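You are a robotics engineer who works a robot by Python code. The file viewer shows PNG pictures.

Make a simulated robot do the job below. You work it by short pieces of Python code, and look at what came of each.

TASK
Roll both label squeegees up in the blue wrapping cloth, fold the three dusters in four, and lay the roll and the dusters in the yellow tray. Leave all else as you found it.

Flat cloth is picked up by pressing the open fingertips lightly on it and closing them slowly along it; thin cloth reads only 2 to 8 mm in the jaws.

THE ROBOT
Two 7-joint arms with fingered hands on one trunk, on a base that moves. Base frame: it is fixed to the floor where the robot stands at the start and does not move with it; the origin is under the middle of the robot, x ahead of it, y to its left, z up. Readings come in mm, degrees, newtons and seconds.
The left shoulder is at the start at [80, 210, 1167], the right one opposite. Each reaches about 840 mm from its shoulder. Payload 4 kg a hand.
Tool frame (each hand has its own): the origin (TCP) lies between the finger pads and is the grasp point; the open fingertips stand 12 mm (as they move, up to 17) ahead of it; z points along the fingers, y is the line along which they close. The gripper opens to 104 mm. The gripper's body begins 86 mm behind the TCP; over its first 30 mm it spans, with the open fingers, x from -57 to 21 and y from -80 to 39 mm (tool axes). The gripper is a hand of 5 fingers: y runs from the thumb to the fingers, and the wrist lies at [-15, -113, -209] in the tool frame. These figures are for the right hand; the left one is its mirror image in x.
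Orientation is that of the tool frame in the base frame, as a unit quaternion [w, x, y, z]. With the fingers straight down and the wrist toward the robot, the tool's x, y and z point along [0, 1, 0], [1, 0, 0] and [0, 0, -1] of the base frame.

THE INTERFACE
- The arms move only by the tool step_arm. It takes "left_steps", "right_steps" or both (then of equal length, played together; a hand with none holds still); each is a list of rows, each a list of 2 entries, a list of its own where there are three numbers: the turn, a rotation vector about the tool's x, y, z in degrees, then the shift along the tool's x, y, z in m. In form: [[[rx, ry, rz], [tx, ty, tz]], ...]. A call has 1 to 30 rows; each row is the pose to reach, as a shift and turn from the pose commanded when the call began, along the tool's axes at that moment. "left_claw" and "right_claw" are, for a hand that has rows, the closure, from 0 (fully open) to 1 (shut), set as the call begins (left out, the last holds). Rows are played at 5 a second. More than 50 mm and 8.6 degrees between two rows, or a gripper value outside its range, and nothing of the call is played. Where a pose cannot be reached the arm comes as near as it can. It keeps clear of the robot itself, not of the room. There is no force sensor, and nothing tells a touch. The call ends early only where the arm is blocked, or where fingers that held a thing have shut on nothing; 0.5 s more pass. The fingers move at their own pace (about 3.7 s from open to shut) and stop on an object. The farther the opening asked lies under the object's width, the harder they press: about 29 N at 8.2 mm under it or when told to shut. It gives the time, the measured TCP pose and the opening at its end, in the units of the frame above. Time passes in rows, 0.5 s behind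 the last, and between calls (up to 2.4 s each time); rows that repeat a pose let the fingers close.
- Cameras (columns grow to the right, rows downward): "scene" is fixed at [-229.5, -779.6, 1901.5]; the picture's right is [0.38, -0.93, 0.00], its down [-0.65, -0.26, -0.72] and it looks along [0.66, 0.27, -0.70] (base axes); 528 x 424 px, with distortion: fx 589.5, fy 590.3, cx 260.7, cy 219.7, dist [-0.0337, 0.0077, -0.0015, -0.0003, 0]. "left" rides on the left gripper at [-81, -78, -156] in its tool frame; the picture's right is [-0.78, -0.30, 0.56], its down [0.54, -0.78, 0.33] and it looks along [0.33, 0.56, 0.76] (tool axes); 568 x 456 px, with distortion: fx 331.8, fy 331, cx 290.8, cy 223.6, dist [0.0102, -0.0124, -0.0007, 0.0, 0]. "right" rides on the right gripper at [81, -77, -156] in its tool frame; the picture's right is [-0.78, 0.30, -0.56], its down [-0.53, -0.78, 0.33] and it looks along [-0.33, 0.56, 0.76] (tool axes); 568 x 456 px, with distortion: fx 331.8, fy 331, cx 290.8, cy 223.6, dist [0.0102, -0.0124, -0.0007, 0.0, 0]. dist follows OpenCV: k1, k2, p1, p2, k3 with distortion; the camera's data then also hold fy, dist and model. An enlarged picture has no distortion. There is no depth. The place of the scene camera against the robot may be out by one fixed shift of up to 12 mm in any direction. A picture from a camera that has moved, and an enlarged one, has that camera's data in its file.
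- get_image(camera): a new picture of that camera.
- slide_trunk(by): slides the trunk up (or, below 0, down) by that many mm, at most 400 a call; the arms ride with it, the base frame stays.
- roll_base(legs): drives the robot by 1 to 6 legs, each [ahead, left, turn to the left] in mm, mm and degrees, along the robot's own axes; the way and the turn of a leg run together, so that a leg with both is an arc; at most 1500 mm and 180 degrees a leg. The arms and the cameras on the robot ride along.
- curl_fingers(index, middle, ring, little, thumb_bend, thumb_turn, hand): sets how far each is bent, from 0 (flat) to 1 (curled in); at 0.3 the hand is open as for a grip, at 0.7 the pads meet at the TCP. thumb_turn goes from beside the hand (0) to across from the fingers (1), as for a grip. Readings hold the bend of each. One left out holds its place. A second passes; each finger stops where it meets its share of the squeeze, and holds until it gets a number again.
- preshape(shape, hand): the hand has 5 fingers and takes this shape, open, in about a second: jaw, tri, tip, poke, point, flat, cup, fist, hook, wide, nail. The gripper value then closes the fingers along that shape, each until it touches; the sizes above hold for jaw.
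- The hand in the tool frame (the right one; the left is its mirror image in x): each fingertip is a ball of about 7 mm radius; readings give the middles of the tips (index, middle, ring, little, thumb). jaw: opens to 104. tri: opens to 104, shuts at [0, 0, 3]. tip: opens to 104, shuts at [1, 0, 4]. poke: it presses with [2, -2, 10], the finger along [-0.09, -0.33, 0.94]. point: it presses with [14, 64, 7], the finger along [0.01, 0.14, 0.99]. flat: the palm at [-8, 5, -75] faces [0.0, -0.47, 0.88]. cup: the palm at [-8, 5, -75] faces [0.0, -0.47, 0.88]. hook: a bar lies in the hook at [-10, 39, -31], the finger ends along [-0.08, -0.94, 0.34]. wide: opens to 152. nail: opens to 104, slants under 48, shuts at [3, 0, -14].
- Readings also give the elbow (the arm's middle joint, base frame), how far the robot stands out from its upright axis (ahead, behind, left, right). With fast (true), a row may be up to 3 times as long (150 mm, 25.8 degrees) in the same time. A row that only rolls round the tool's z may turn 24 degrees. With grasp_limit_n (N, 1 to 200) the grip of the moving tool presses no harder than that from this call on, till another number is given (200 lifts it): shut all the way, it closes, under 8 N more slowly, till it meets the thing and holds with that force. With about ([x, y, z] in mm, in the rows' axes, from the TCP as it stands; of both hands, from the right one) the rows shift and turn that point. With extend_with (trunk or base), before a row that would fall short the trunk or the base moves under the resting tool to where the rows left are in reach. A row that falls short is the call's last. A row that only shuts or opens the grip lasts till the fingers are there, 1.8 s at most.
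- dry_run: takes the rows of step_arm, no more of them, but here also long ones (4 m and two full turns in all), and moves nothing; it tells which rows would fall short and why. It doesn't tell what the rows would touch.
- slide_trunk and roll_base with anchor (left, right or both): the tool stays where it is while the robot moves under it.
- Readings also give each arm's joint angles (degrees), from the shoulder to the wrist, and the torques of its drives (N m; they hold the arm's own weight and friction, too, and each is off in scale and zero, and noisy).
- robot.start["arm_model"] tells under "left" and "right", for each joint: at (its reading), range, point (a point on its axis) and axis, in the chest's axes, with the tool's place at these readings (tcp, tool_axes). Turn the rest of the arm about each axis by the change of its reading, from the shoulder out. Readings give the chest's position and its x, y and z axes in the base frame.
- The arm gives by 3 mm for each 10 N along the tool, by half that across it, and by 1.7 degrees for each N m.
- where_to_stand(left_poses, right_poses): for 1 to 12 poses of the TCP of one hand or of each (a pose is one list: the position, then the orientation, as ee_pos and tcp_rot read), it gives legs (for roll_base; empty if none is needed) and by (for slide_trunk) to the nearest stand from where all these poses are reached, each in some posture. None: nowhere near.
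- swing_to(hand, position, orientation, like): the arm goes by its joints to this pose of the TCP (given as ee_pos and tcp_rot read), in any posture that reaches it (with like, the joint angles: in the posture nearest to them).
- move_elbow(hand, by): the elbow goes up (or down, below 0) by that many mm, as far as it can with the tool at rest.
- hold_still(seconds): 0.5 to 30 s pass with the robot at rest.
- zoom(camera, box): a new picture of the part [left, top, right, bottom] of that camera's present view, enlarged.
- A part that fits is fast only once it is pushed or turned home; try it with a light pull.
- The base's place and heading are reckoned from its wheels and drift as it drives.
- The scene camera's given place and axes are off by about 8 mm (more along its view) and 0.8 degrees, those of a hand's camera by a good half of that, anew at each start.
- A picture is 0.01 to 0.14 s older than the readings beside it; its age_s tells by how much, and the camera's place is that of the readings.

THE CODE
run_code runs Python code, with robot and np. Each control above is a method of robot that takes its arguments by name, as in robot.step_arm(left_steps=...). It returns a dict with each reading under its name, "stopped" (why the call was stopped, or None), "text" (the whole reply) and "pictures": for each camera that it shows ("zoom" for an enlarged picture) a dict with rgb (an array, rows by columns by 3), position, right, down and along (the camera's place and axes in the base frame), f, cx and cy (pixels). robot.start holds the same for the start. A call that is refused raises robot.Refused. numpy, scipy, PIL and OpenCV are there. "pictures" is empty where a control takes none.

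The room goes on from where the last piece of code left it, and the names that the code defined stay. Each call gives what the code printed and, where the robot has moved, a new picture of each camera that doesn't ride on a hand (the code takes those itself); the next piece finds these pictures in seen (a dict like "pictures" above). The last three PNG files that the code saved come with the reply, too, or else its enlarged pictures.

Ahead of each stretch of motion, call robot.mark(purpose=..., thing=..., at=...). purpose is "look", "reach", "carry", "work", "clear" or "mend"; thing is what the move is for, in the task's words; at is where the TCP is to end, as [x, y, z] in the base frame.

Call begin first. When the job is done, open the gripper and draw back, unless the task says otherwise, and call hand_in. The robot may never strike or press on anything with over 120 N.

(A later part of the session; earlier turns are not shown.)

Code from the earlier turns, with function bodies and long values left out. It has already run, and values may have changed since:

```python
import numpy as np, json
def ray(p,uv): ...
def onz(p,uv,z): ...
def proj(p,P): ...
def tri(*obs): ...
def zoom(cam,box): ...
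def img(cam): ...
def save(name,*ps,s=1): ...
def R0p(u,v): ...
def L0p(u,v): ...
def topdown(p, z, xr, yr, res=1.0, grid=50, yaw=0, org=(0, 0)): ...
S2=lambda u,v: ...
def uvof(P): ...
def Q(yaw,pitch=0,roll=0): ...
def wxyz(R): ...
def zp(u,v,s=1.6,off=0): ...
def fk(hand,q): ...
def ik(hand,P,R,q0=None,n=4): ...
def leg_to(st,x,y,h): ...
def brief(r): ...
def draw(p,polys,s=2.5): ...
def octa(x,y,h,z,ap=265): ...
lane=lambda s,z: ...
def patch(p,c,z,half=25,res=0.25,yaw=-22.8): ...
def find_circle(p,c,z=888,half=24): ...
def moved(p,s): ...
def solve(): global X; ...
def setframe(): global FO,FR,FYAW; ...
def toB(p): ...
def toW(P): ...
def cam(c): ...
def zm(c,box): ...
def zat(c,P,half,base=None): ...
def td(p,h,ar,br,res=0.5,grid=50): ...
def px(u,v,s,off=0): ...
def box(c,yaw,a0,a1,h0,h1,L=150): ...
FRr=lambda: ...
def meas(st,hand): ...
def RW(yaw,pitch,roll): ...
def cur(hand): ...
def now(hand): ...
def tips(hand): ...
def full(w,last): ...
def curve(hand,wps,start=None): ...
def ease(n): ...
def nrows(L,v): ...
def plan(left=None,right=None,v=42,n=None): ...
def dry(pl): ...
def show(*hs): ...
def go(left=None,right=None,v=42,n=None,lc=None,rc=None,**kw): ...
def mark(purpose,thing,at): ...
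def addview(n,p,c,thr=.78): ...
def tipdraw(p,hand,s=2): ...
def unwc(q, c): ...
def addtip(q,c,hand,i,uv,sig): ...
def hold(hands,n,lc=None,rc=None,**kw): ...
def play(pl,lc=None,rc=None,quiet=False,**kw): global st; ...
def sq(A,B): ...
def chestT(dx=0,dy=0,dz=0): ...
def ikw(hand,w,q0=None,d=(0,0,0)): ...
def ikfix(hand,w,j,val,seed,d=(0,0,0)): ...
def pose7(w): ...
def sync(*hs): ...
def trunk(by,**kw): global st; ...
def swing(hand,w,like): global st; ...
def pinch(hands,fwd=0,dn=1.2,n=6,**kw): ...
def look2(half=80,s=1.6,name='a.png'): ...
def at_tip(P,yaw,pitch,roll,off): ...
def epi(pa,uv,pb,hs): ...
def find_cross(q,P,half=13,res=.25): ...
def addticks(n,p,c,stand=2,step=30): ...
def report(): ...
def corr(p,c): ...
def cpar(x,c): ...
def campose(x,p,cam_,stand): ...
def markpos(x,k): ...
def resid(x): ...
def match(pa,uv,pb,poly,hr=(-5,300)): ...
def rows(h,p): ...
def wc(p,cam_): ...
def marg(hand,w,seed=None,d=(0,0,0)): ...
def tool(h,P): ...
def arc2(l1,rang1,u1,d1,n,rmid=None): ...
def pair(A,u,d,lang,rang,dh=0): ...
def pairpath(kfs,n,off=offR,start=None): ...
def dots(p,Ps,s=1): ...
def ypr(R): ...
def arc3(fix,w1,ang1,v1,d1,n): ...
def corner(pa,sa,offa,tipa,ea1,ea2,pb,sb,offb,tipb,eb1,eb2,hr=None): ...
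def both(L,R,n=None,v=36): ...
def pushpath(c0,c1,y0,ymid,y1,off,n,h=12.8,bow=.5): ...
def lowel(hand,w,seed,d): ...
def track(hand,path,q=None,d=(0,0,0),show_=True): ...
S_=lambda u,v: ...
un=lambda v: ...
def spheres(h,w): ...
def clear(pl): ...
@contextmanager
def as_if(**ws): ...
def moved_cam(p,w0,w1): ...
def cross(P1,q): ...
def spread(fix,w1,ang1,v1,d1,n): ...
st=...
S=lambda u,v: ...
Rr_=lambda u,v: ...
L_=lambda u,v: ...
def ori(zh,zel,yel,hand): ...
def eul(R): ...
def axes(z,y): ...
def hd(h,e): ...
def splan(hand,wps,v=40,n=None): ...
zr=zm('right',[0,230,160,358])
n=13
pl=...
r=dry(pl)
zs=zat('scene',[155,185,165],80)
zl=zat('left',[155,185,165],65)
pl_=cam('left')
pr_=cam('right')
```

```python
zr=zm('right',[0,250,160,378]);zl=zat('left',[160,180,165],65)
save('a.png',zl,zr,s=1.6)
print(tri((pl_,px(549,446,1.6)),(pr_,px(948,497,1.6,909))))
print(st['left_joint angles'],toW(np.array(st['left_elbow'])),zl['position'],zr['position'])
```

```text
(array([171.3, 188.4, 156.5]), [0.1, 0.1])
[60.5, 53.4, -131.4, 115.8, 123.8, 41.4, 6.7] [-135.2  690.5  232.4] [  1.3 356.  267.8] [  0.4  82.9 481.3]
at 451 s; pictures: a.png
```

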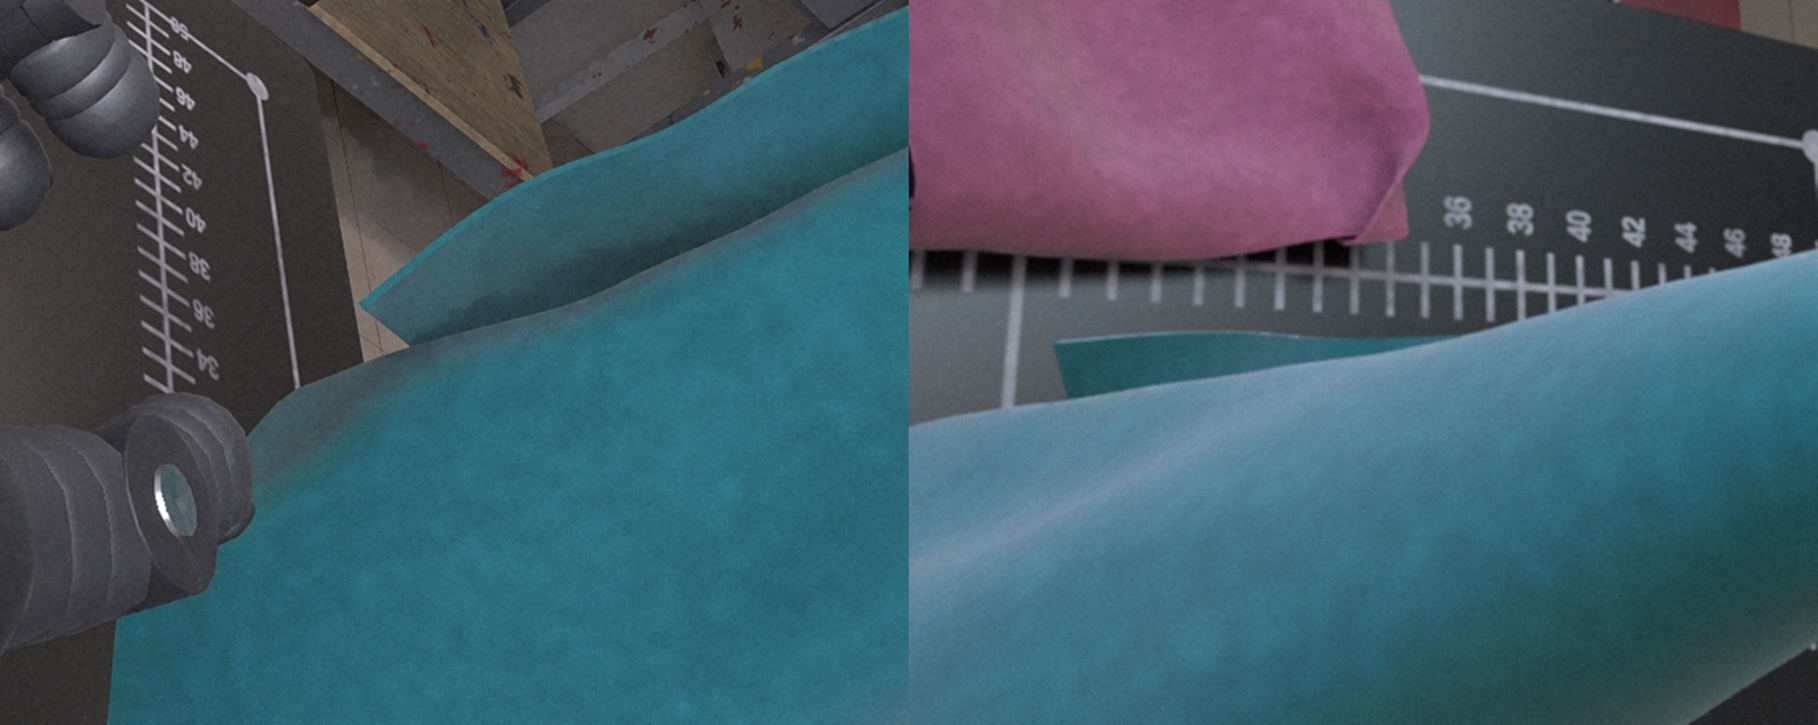

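```python
T,E=corner(zl,1.6,0,(360,304),[(420,254),(490,202),(560,165),(680,122)],[(385,325),(410,346)],
  zr,1.6,909,(1055,341),[(1130,335),(1200,332),(1280,336),(1370,339),(1460,337)],[(1062,370),(1069,399),(1076,430)],hr=(130,260))
for q in [(300,389),(410,346),(500,323),(600,293)]:
    o,d=ray(zl,px(*q,1.6));print('bodyL',[np.round(o+d*(b-o[1])/d[1]) for b in (200,190,180,170,160)])
for q in [(1070,400),(1250,375)]:
    o,d=ray(zr,px(*q,1.6,909));print('bodyR',[np.round(o+d*(h-o[2])/d[2]) for h in (260,220,180,160)])
print('scene fold',tri((zs,px(513,350,1.6)),(zl,px(360,304,1.6))))
for q in [(513,350),(495,250),(470,500)]:
    o,d=ray(zs,px(*q,1.6));print('S',[np.round(o+d*(h-o[2])/d[2]) for h in (180,160,150,140)])
```

```text
tip [171.9 188.6 156.1] [0.0, 0.0]
e1 [176.1 186.5 166.8] [ 4.2 -2.1 10.7] 0.2
e1 [180.5 183.4 178.5] [ 8.6 -5.3 22.4] 1.0
e1 [182.8 179.7 189.2] [10.9 -8.9 33.2] 1.0
e1 [182.5 174.3 206.5] [ 10.7 -14.3  50.4] 0.4
e2 [178.1 175.9 151.5] [  6.2 -12.7  -4.6] 0.9
e2 [173.8 173.6 153.8] [  1.9 -15.   -2.3] 16.6
bodyL [array([153., 200., 151.]), array([162., 190., 144.]), array([172., 180., 136.]), array([182., 170., 129.]), array([192., 160., 122.])]
bodyL [array([149., 200., 170.]), array([158., 190., 164.]), array([168., 180., 158.]), array([177., 170., 152.]), array([187., 160., 145.])]
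bodyL [array([144., 200., 184.]), array([153., 190., 179.]), array([162., 180., 173.]), array([172., 170., 168.]), array([181., 160., 163.])]
bodyL [array([140., 200., 198.]), array([149., 190., 194.]), array([158., 180., 189.]), array([167., 170., 185.]), array([176., 160., 180.])]
bodyR [array([119., 149., 260.]), array([140., 160., 220.]), array([162., 172., 180.]), array([172., 178., 160.])]
bodyR [array([137., 152., 260.]), array([162., 164., 220.]), array([187., 177., 180.]), array([199., 183., 160.])]
scene fold (array([165.4, 199. , 161.9]), [2.9, 2.9])
S [array([182., 185., 180.]), array([166., 203., 160.]), array([158., 212., 150.]), array([150., 221., 140.])]
S [array([153., 209., 180.]), array([136., 228., 160.]), array([128., 237., 150.]), array([119., 246., 140.])]
S [array([212., 138., 180.]), array([196., 155., 160.]), array([189., 164., 150.]), array([181., 172., 140.])]
at 451 s; pictures: none, as the robot has not moved
```

```python
nn=hd(29,-9);R=axes(hd(-62,-12),nn);o=eul(R);z_=R.apply([0,0,1.]);nn=R.apply([0,1.,0])
P=np.array([180.6,176.8,163.5])
wf=np.r_[P-3*z_+np.array([0,1.5,1.5]),o];wa=wf.copy();wa[:3]+=14.5*nn
w0=wa.copy();w0[:3]-=38*z_
pl={'left':splan('left',[w0,wa],v=16)}
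r=dry(pl);print(len(pl['left']),'short' in r['text'],wa)
mark('reach','teal duster',wa);play(pl);print(tips('left'))
zs=zat('scene',[180,180,165],60);zl=zat('left',[178,180,163],45);zr=zm('right',[0,250,160,378])
save('a.png',zs,zl,s=1.6);save('b.png',zr,s=1.6)
```

```text
every row is in reach
left fingertips at the last pose, as now bent (base frame): [[731.0, -479.0, 1046.0], [734.0, -476.0, 1029.0], [741.0, -472.0, 1015.0], [756.0, -470.0, 1002.0], [727.0, -433.0, 1047.0]]
10 False [191.6 188.  163.4  65.3 -36.4 -75. ]
t=453.2 left now [192.6 185.7 161.4  64.1 -34.8 -74.9] err [ 0.9 -2.4 -2. ] open 28.2
[[214.6 192.4 163.2]
 [210.6 194.6 146.4]
 [205.5 200.  132.3]
 [197.4 213.3 119.3]
 [174.5 171.6 164.6]]
at 454 s; pictures: scene, a.png, b.png
```

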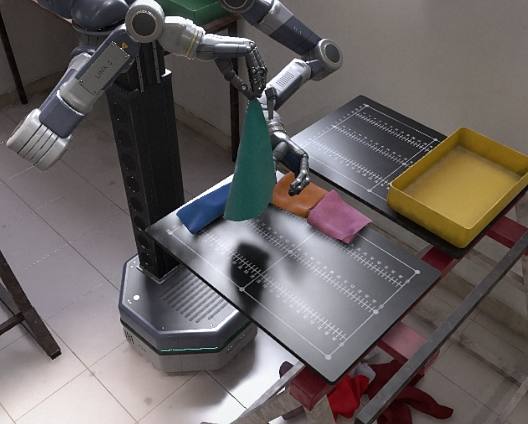

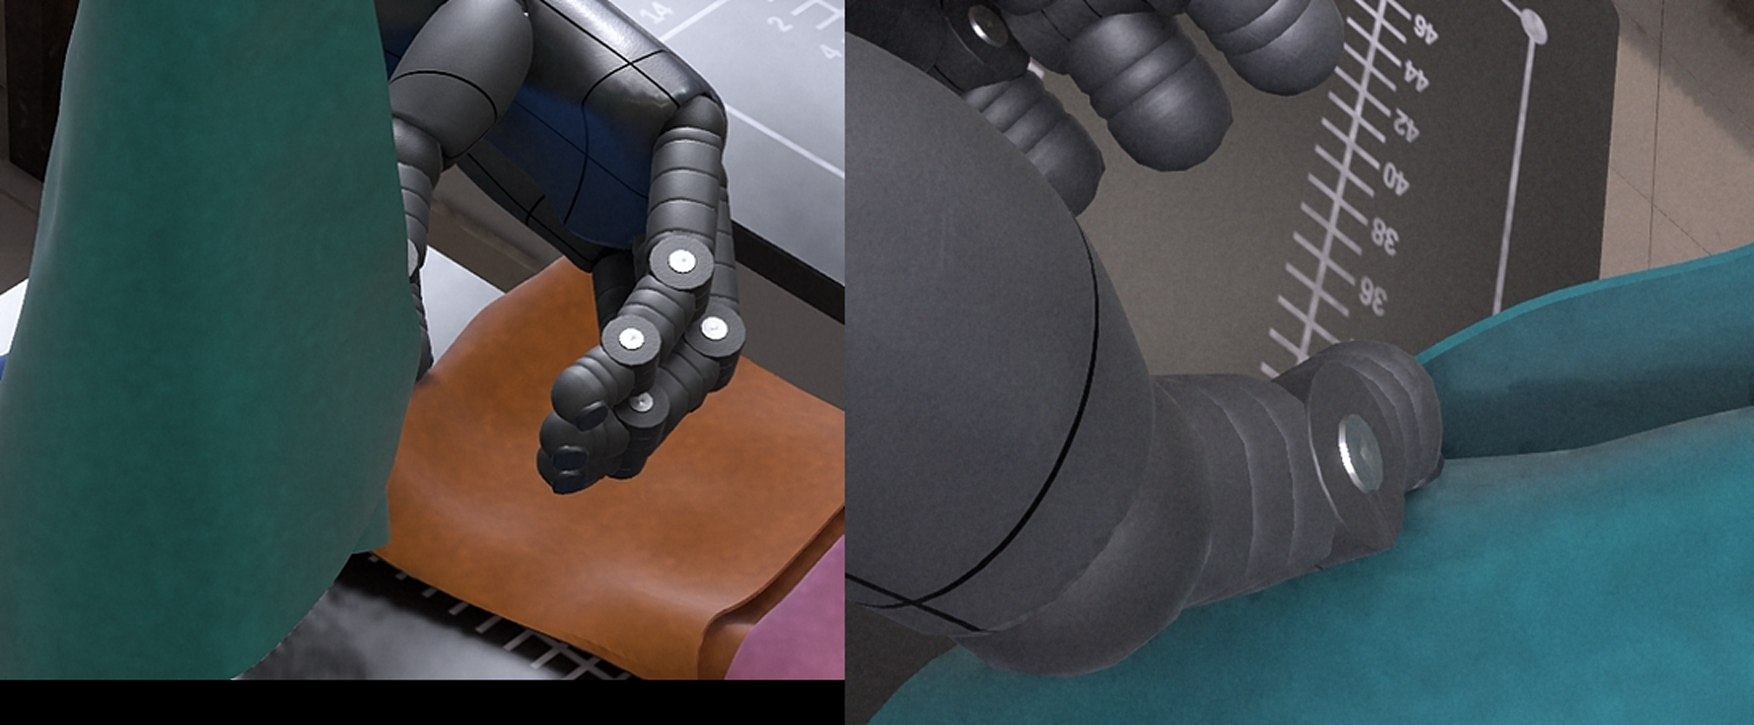

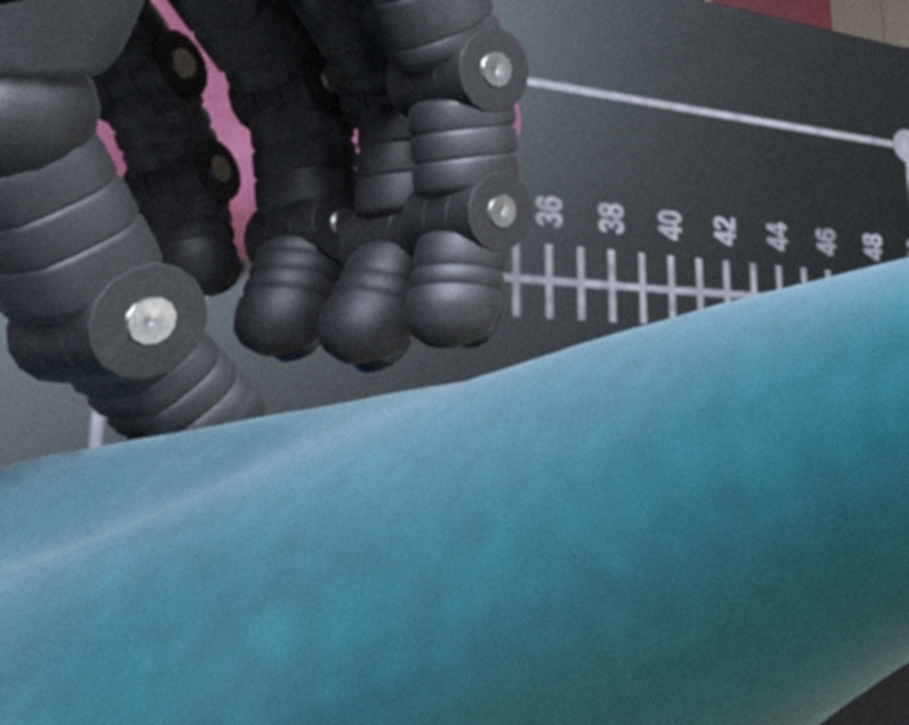

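```python
poly=[px(*q,1.6) for q in [(412,390),(421,345),(412,290),(403,220),(393,130),(383,40),(378,0)]]
for q in [(1420,358),(1500,315),(1600,283),(1750,245)]:
    print(match(zl,px(*q,1.6,844.8),zs,poly,(130,260)))
    o,d=ray(zl,px(*q,1.6,844.8));print('   ',[np.round(o+d*(b-o[1])/d[1]) for b in (180,170,160,150)])
for q in [(1445,458),(1600,445),(1750,410)]:
    o,d=ray(zl,px(*q,1.6,844.8));print('lobe',[np.round(o+d*(b-o[1])/d[1]) for b in (180,170,160,150)])
pl_=cam('left');save('a.png',pl_,zat('scene',[170,150,200],170),s=1.6);print(zl['position'])
```

```text
(array([154.3, 195.8, 198.5]), np.float64(0.2))
    [array([172., 180., 180.]), array([183., 170., 169.]), array([194., 160., 157.]), array([206., 150., 146.])]
(array([171.3, 181.3, 191.5]), np.float64(0.1))
    [array([173., 180., 190.]), array([184., 170., 180.]), array([195., 160., 169.]), array([207., 150., 159.])]
(array([198.4, 155.7, 179.5]), np.float64(0.0))
    [array([171., 180., 202.]), array([182., 170., 193.]), array([194., 160., 183.]), array([205., 150., 174.])]
(array([165.6, 182.3, 218.8]), np.float64(0.1))
    [array([168., 180., 217.]), array([179., 170., 210.]), array([190., 160., 202.]), array([200., 150., 195.])]
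lobe [array([159., 180., 186.]), array([169., 170., 175.]), array([179., 160., 164.]), array([189., 150., 153.])]
lobe [array([155., 180., 203.]), array([164., 170., 194.]), array([173., 160., 185.]), array([182., 150., 176.])]
lobe [array([152., 180., 217.]), array([162., 170., 210.]), array([171., 160., 202.]), array([180., 150., 195.])]
[ 70.6 270.2 283.9]
at 454 s; pictures: a.png
```

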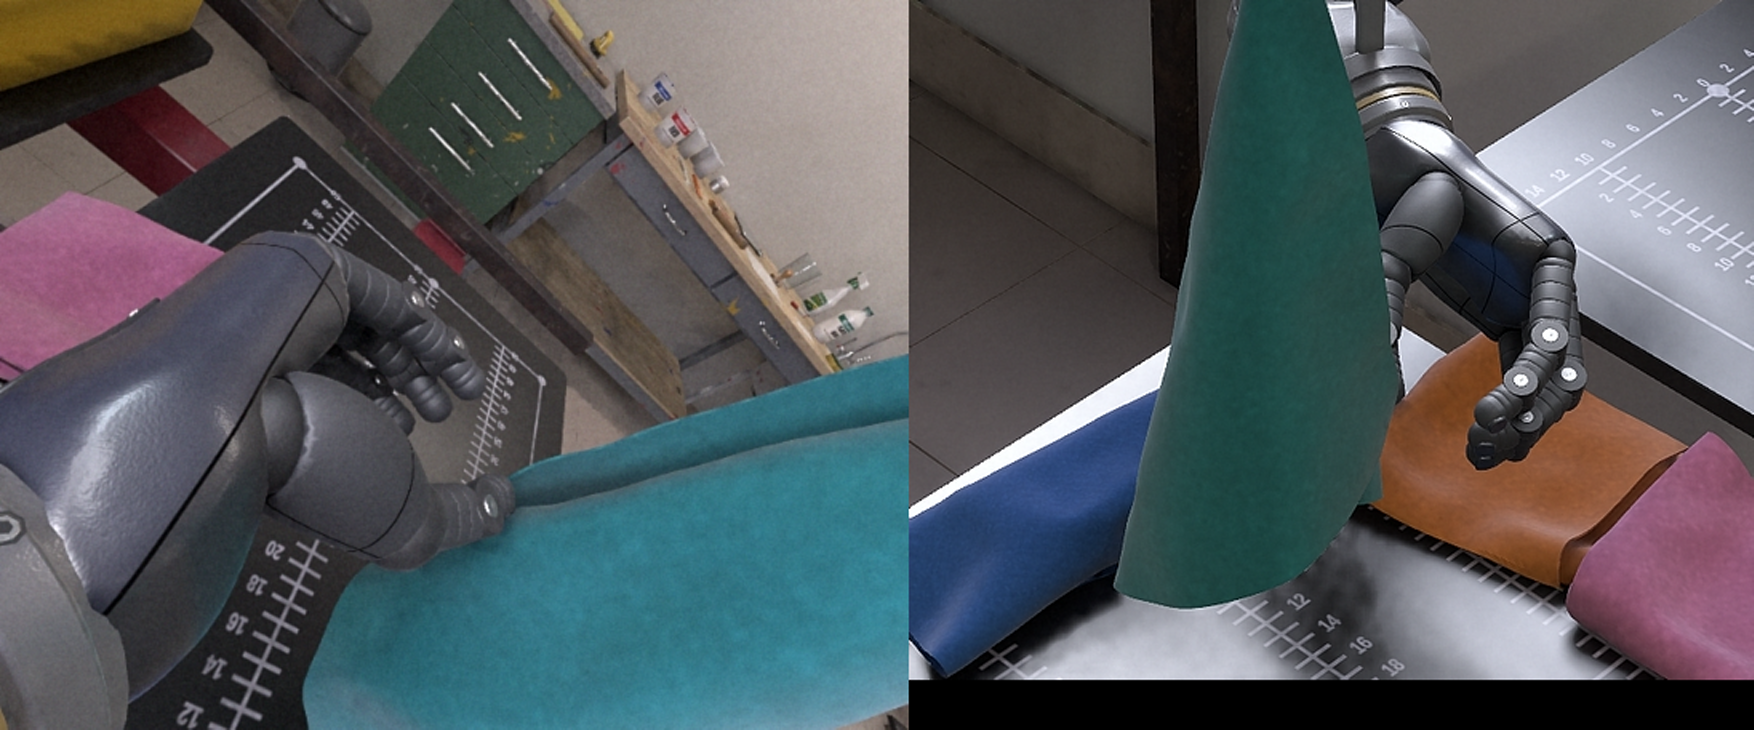

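```python
C=[[183,170,169],[188,165,163],[177,175,174],[184,170,180],[190,165,175],[182,170,193],tips('left')[4],tips('left')[0]]
zr=zm('right',[0,270,120,366]);zl=zat('left',[178,172,165],30);zs=zat('scene',[180,172,165],40)
save('a.png',dots(zr,C),dots(zl,C),s=1.6);save('b.png',dots(zs,C),s=1.7)
print([np.round(proj(zr,np.array(c,float))[0]*1.6) for c in C])
```

```text
[array([356., 430.]), array([366., 487.]), array([330., 374.]), array([425., 403.]), array([449., 458.]), array([481., 370.]), array([253., 427.]), array([590., 271.])]
at 454 s; pictures: a.png, b.png
```

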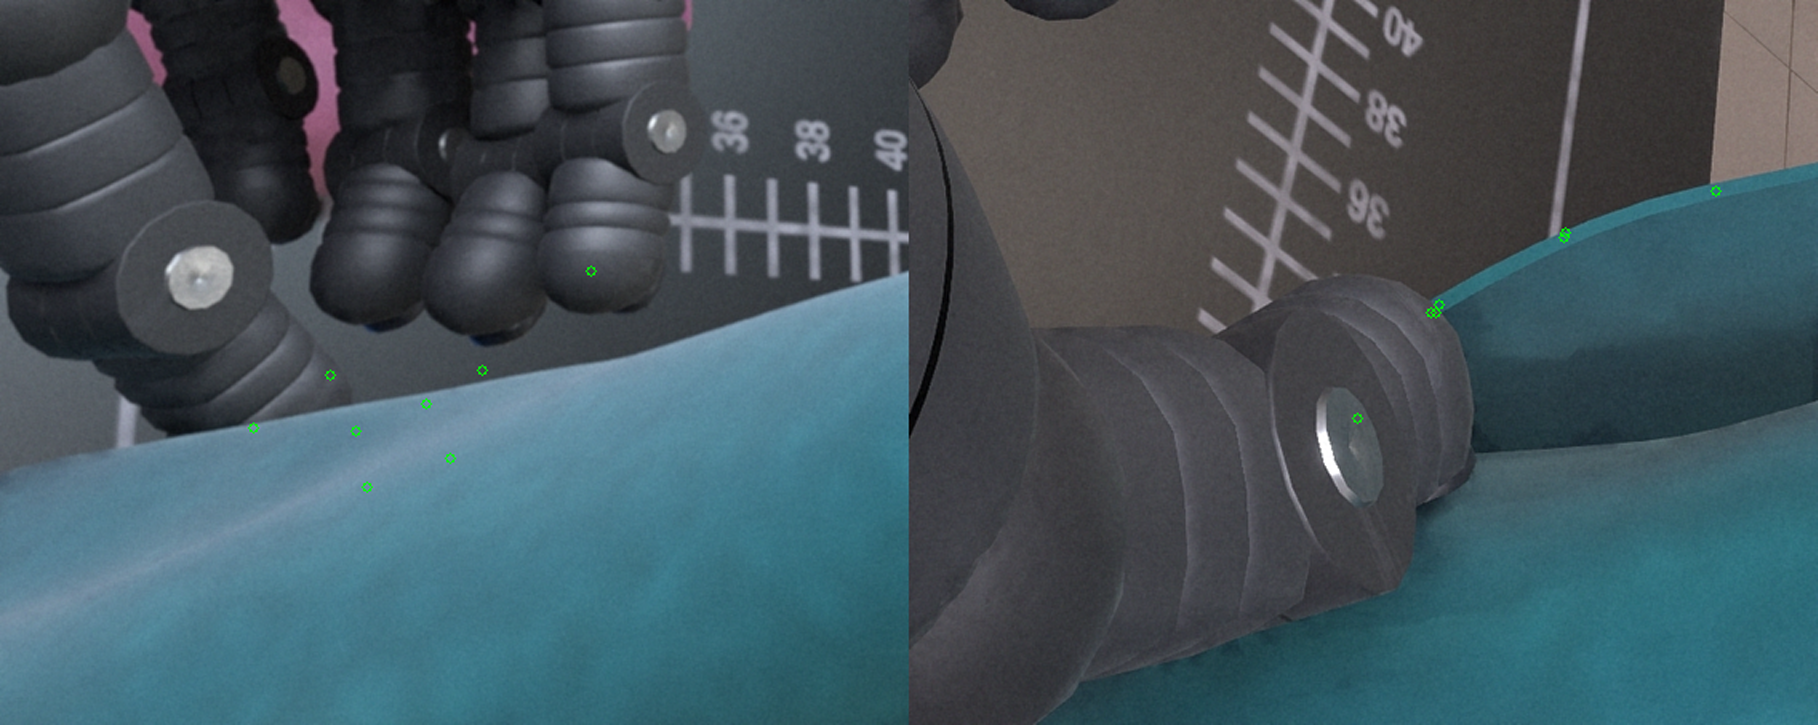

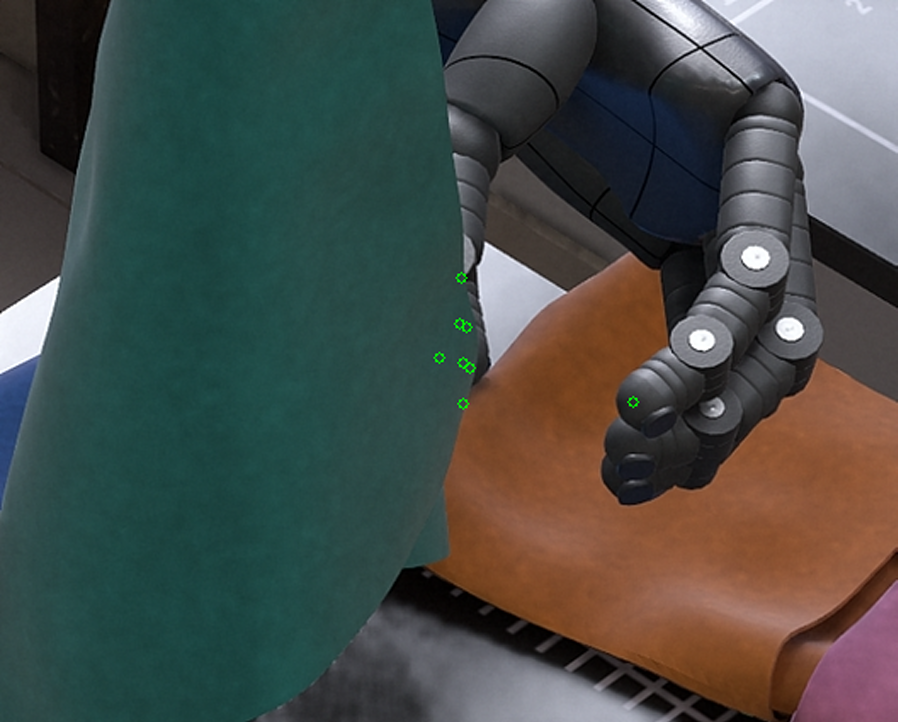

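```python
R=axes(hd(-104,-12),hd(-14,-6));o=eul(R)
w=at_tip([165,213,164],*o,[0,-22,3.2]);print(w)
pl={'left':splan('left',[w],v=34)}
r=dry(pl);print(len(pl['left']),'short' in r['text'])
mark('mend','teal duster',w);play(pl);print(tips('left'))
```

```text
[187.1 211.2 162.5  12.3 -25.7 -76.7]
every row is in reach
left fingertips at the last pose, as now bent (base frame): [[739.0, -475.0, 1046.0], [743.0, -476.0, 1029.0], [750.0, -479.0, 1015.0], [762.0, -488.0, 1002.0], [767.0, -439.0, 1045.0]]
10 False
t=456.6 left now [188.5 209.6 160.7  13.5 -26.6 -76.3] err [ 1.4 -1.6 -1.8] open 28.2
[[209.1 199.7 163.5]
 [208.4 203.8 146.6]
 [208.9 211.  132.4]
 [212.4 226.1 119.3]
 [165.6 211.6 162.9]]
at 457 s; pictures: scene
```

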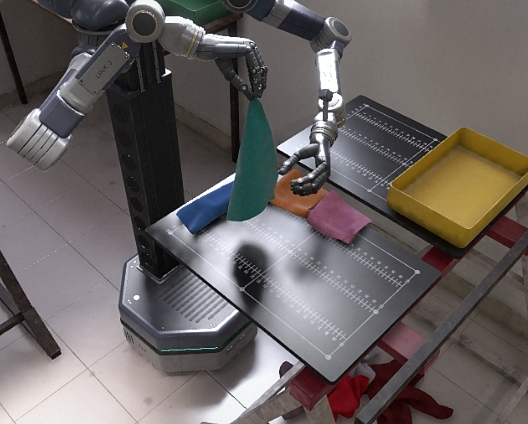

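```python
zr=zm('right',[0,250,160,378]);zl=zat('left',[170,185,165],55)
save('a.png',zl,zr,s=1.6);save('b.png',cam('left'),zat('scene',[175,185,165],70),s=1.6)
```

```text
at 457 s; pictures: a.png, b.png
```

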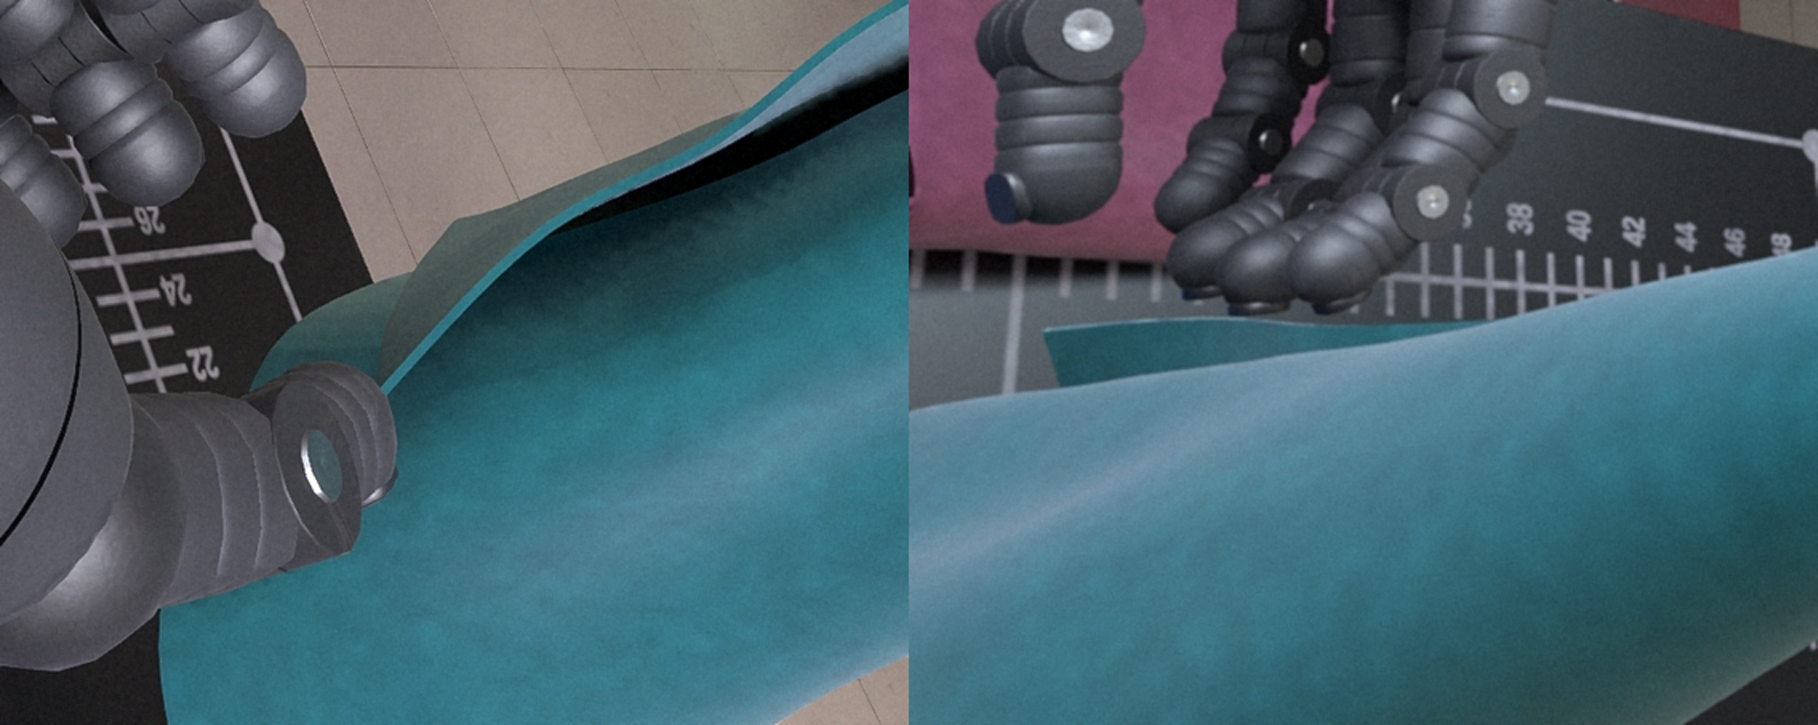

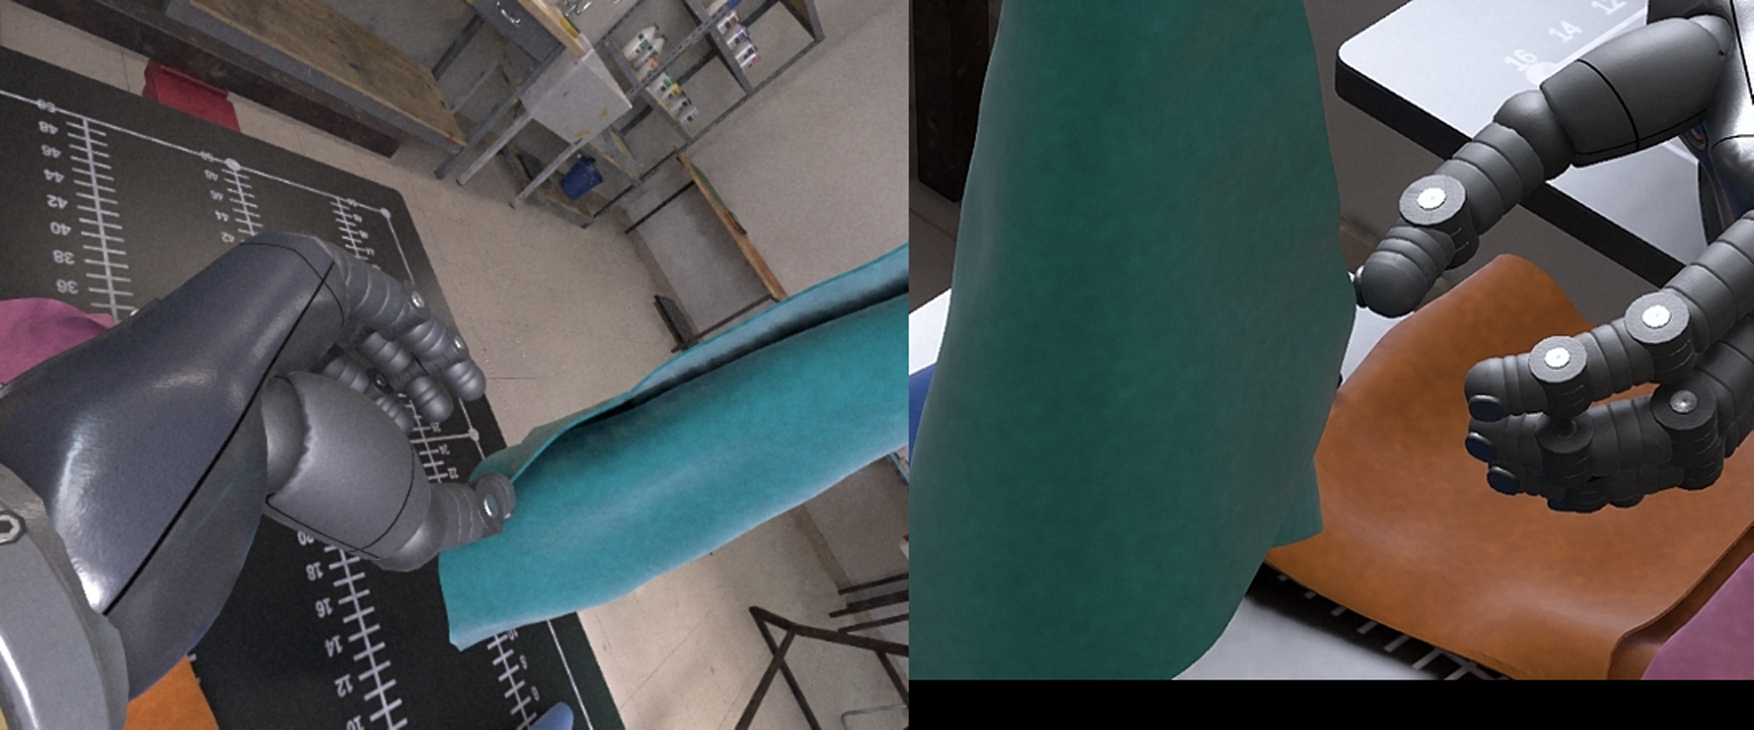

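```python
poly=[px(*q,1.6,909) for q in [(1044,329),(1120,322),(1190,318),(1260,319),(1340,324),(1480,323)]]
for q in [(388,388),(440,328),(500,268),(560,220),(680,160)]: print(match(zl,px(*q,1.6),zr,poly,(130,260)))
o_,d=ray(zr,px(1044,329,1.6,909));print([np.round(o_+d*(h-o_[2])/d[2],1) for h in (158,156,154)])
for q in [(290,330),(400,275),(620,213),(700,188)]:
    o_,d=ray(zl,px(*q,1.6));print('flank',[np.round(o_+d*(b-o_[1])/d[1]) for b in (170,160,150,140)])
print(zl['position'],cur('left'),now('left'))
```

```text
(array([170.6, 190.1, 157.5]), np.float64(0.3))
(array([174.4, 188.2, 166.8]), np.float64(0.5))
(array([177.7, 185.9, 176.5]), np.float64(0.9))
(array([179.7, 183.4, 185.2]), np.float64(0.4))
(array([180. , 178.4, 200. ]), np.float64(1.0))
[array([169.2, 189.7, 158. ]), array([170.2, 190.4, 156. ]), array([171.3, 191. , 154. ])]
flank [array([187., 170., 131.]), array([188., 160., 123.]), array([190., 150., 115.]), array([192., 140., 107.])]
flank [array([186., 170., 152.]), array([188., 160., 145.]), array([190., 150., 138.]), array([191., 140., 132.])]
flank [array([179., 170., 186.]), array([181., 160., 181.]), array([182., 150., 176.]), array([184., 140., 171.])]
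flank [array([177., 170., 197.]), array([179., 160., 193.]), array([180., 150., 188.]), array([182., 140., 184.])]
[150.6 357.2 279.6] [187.1 211.2 162.5  12.3 -25.7 -76.7] [188.5 209.6 160.7  13.5 -26.6 -76.3]
at 457 s; pictures: none, as the robot has not moved
```

```python
er=np.array([1.4,-1.6,-1.8])
TP=[(165.3,206,164),(165,197,166),(165.5,190,166),(168,185.5,166),(173,182,166),(178,179.5,166),(180,178.5,166)]
pl={'left':np.array([at_tip(np.array(p)-er,*o,[0,-22,3.2]) for p in TP])}
mark('reach','teal duster',pl['left'][-1]);play(pl);print(tips('left'))
zr=zm('right',[0,250,160,378]);zl=zat('left',[180,180,165],45)
save('a.png',zl,zr,s=1.6);save('b.png',zat('scene',[180,180,165],50),s=1.6)
```

```text
t=458.3 left now [202.4 175.8 164.7  14.  -26.9 -76.4] err [ 1.7 -2.5 -1.6] open 28.2
[[223.1 165.9 167.5]
 [222.3 170.  150.6]
 [222.8 177.2 136.4]
 [226.3 192.3 123.3]
 [179.5 177.7 166.9]]
at 458 s; pictures: scene, a.png, b.png
```

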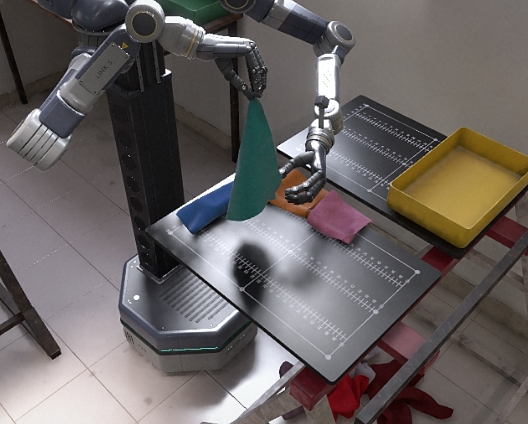

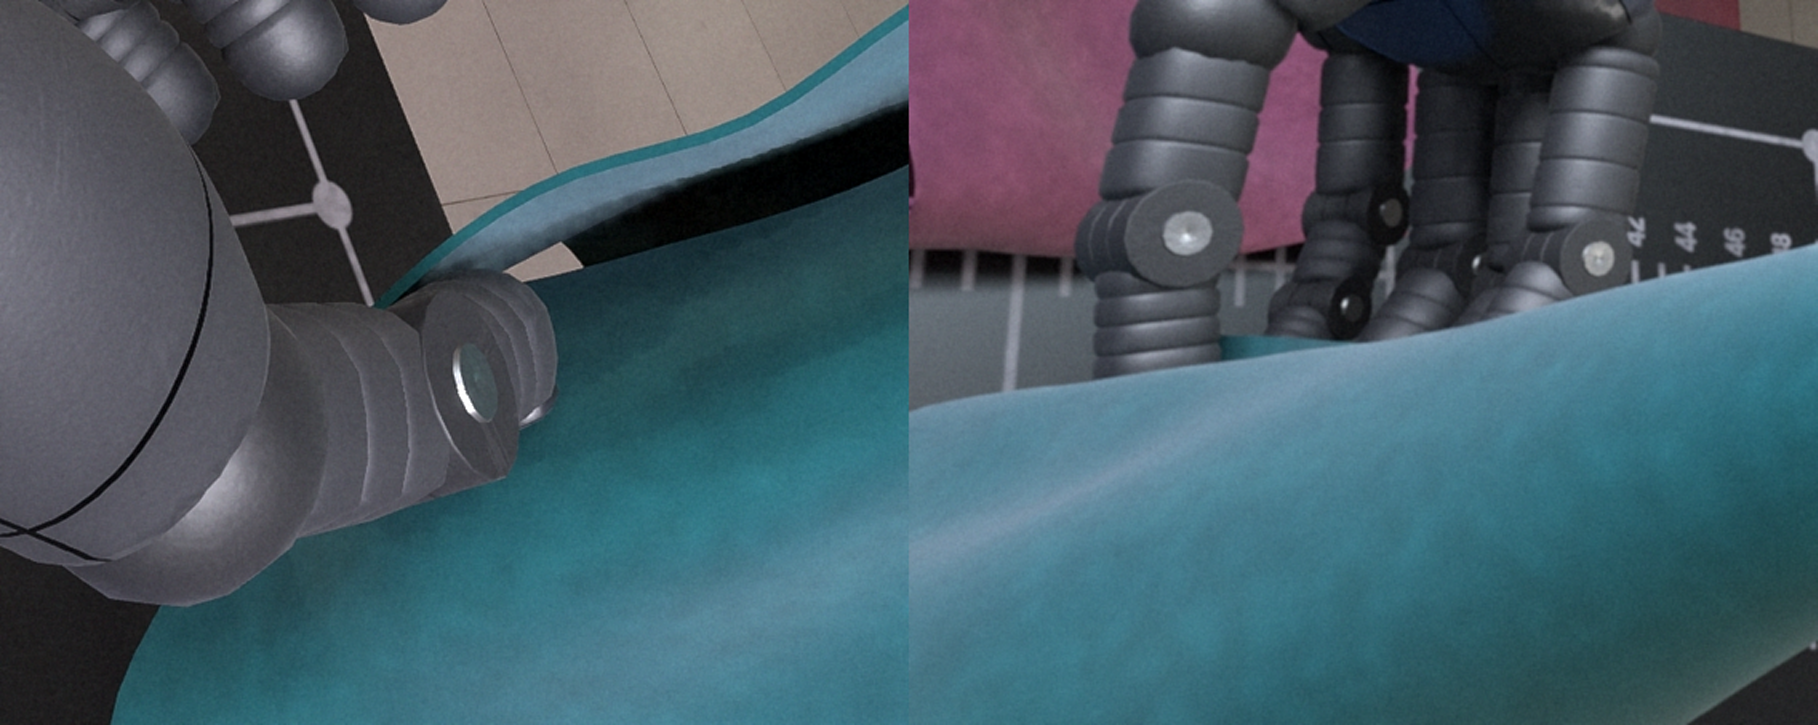

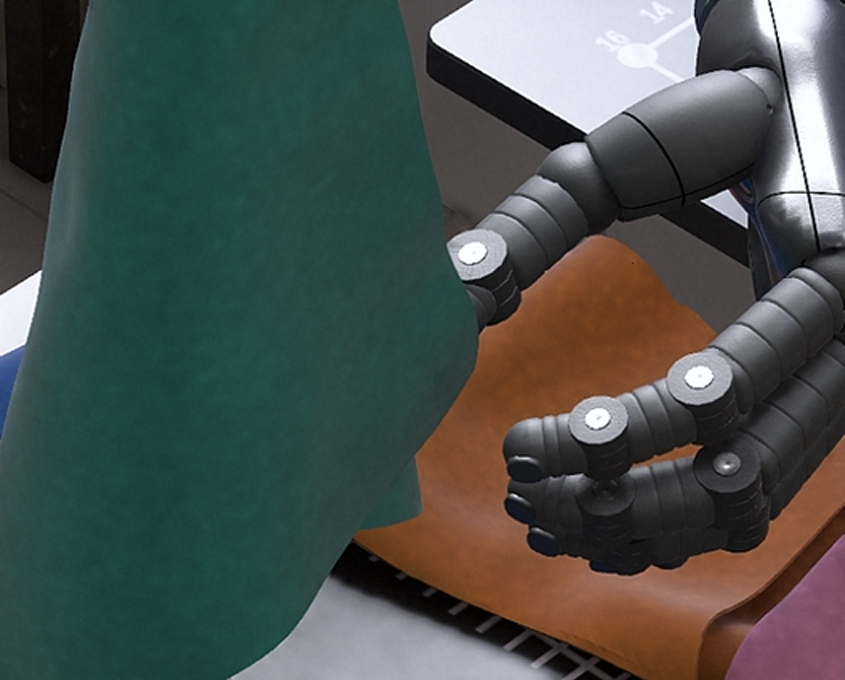

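```python
poly=[px(*q,1.6,909) for q in [(1150,337),(1220,336),(1290,337),(1360,342)]]
for q in [(400,285),(440,250),(500,205)]: print(match(zl,px(*q,1.6),zr,poly,(130,260)))
p_=np.array([181,176.5,166.3])-er
pl={'left':np.array([at_tip(p_,*o,[0,-max(8,22-2.8*(i+1.5)),3.2]) for i in range(6)])}
mark('reach','teal duster',pl['left'][-1]);play(pl,lc=1,grasp_limit_n=14);print(tips('left'))
zl=zat('left',[186,178,165],40)
save('a.png',zl,zat('scene',[180,180,165],50),s=1.6)
```

```text
(array([188.5, 186.5, 167.5]), np.float64(0.1))
(array([189.9, 184.9, 172.5]), np.float64(0.5))
(array([191.3, 182.8, 179.8]), np.float64(0.3))
t=460.1 left now [190.  177.6 166.1  14.  -26.9 -76.4] err [ 1.8 -1.8 -1.9] open 0.0
[[193.4 171.5 171.6]
 [189.2 174.8 153.8]
 [189.2 183.8 139.9]
 [192.2 198.4 126.9]
 [180.4 175.7 165.3]]
at 461 s; pictures: scene, a.png
```

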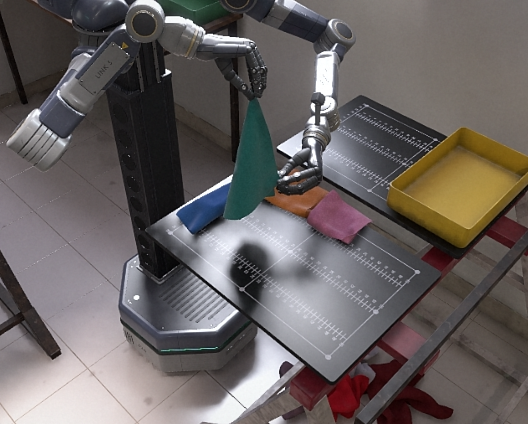

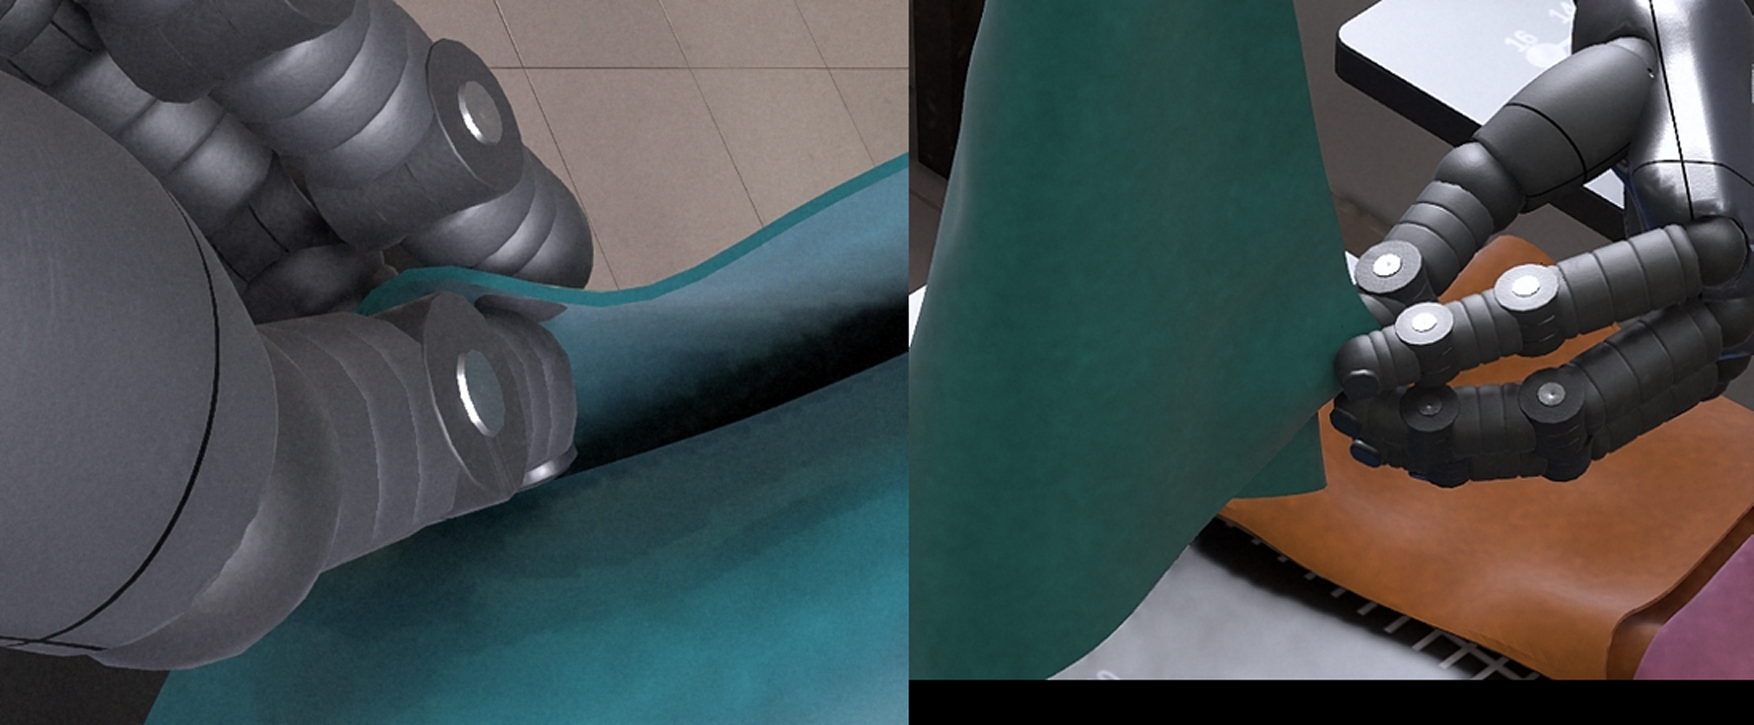

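```python
pl=spread('right',[272,-51,292,66,28,0],[0,-30,0],(0,1,0),252,22)
print(np.round(pl['left'][::3]),np.round(pl['right'][::3]))
r=dry(pl);print('short' in r['text'],clear(pl))
track('left',pl['left'][::2]);track('right',pl['right'][::2]);
if 'short' not in r['text']:
    mark('work','teal duster',pl['left'][-1]);play(pl)
```

```text
[[190. 182. 169.  12. -26. -76.]
 [202. 200. 181.  11. -26. -66.]
 [216. 219. 199.   9. -27. -54.]
 [229. 231. 221.   7. -28. -42.]
 [242. 235. 244.   5. -28. -30.]
 [254. 230. 266.   3. -29. -19.]
 [265. 215. 284.   1. -30.  -7.]
 [272. 201. 292.   0. -30.   0.]] [[167. 122. 412.  55.  24. -22.]
 [180. 100. 410.  57.  25. -19.]
 [196.  73. 404.  58.  25. -16.]
 [213.  46. 391.  60.  26. -12.]
 [230.  19. 373.  62.  26.  -9.]
 [246.  -8. 347.  63.  27.  -5.]
 [263. -35. 314.  65.  28.  -2.]
 [272. -51. 292.  66.  28.   0.]]
every row is in reach
left fingertips at the last pose, as now bent (base frame): [[708.0, -533.0, 1166.0], [726.0, -538.0, 1169.0], [740.0, -545.0, 1173.0], [752.0, -558.0, 1182.0], [718.0, -527.0, 1173.0]]
right fingertips at the last pose, as now bent (base frame): [[489.0, -442.0, 1172.0], [480.0, -453.0, 1171.0], [465.0, -461.0, 1174.0], [451.0, -469.0, 1186.0], [478.0, -437.0, 1166.0]]
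False [198. 197. 195. 194. 192. 190. 188. 187. 185. 183. 181. 179. 177. 175.
 173. 171. 169. 167. 165. 161. 159. 158.]
left lowest elbow [-44. 650. 256.] last [ 46. 415. 509.] [ -17.  110. -118.   26.  120.  -89.   37.]
right lowest elbow [ -65. -200.  293.] last [ -65. -200.  293.] [ 61.  72. -48.  62. 113. -89. -63.]
t=466.1 right now [272.3 -50.6 291.4  66.1  27.6   0.1] err [ 0.3  0.4 -0.6] open 0.0
t=466.1 left now [274.1 197.4 290.5   0.  -30.    0.4] err [ 2.1 -3.6 -1.5] open 0.0
at 466 s; pictures: scene
```

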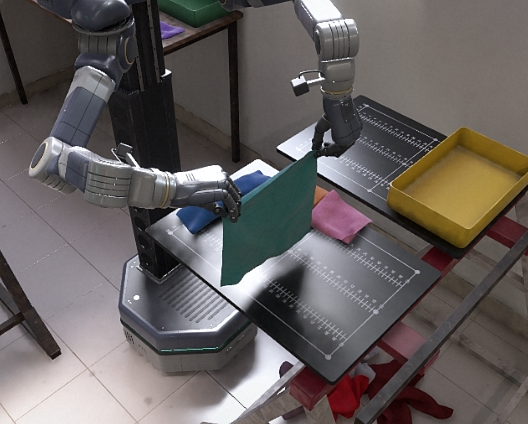

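```python
z1=zat('scene',[265,75,160],230);pl_=cam('left');pr_=cam('right')
save('a.png',z1,s=1.7);save('b.png',pl_,pr_,s=1.6)
```

```text
at 466 s; pictures: a.png, b.png
```

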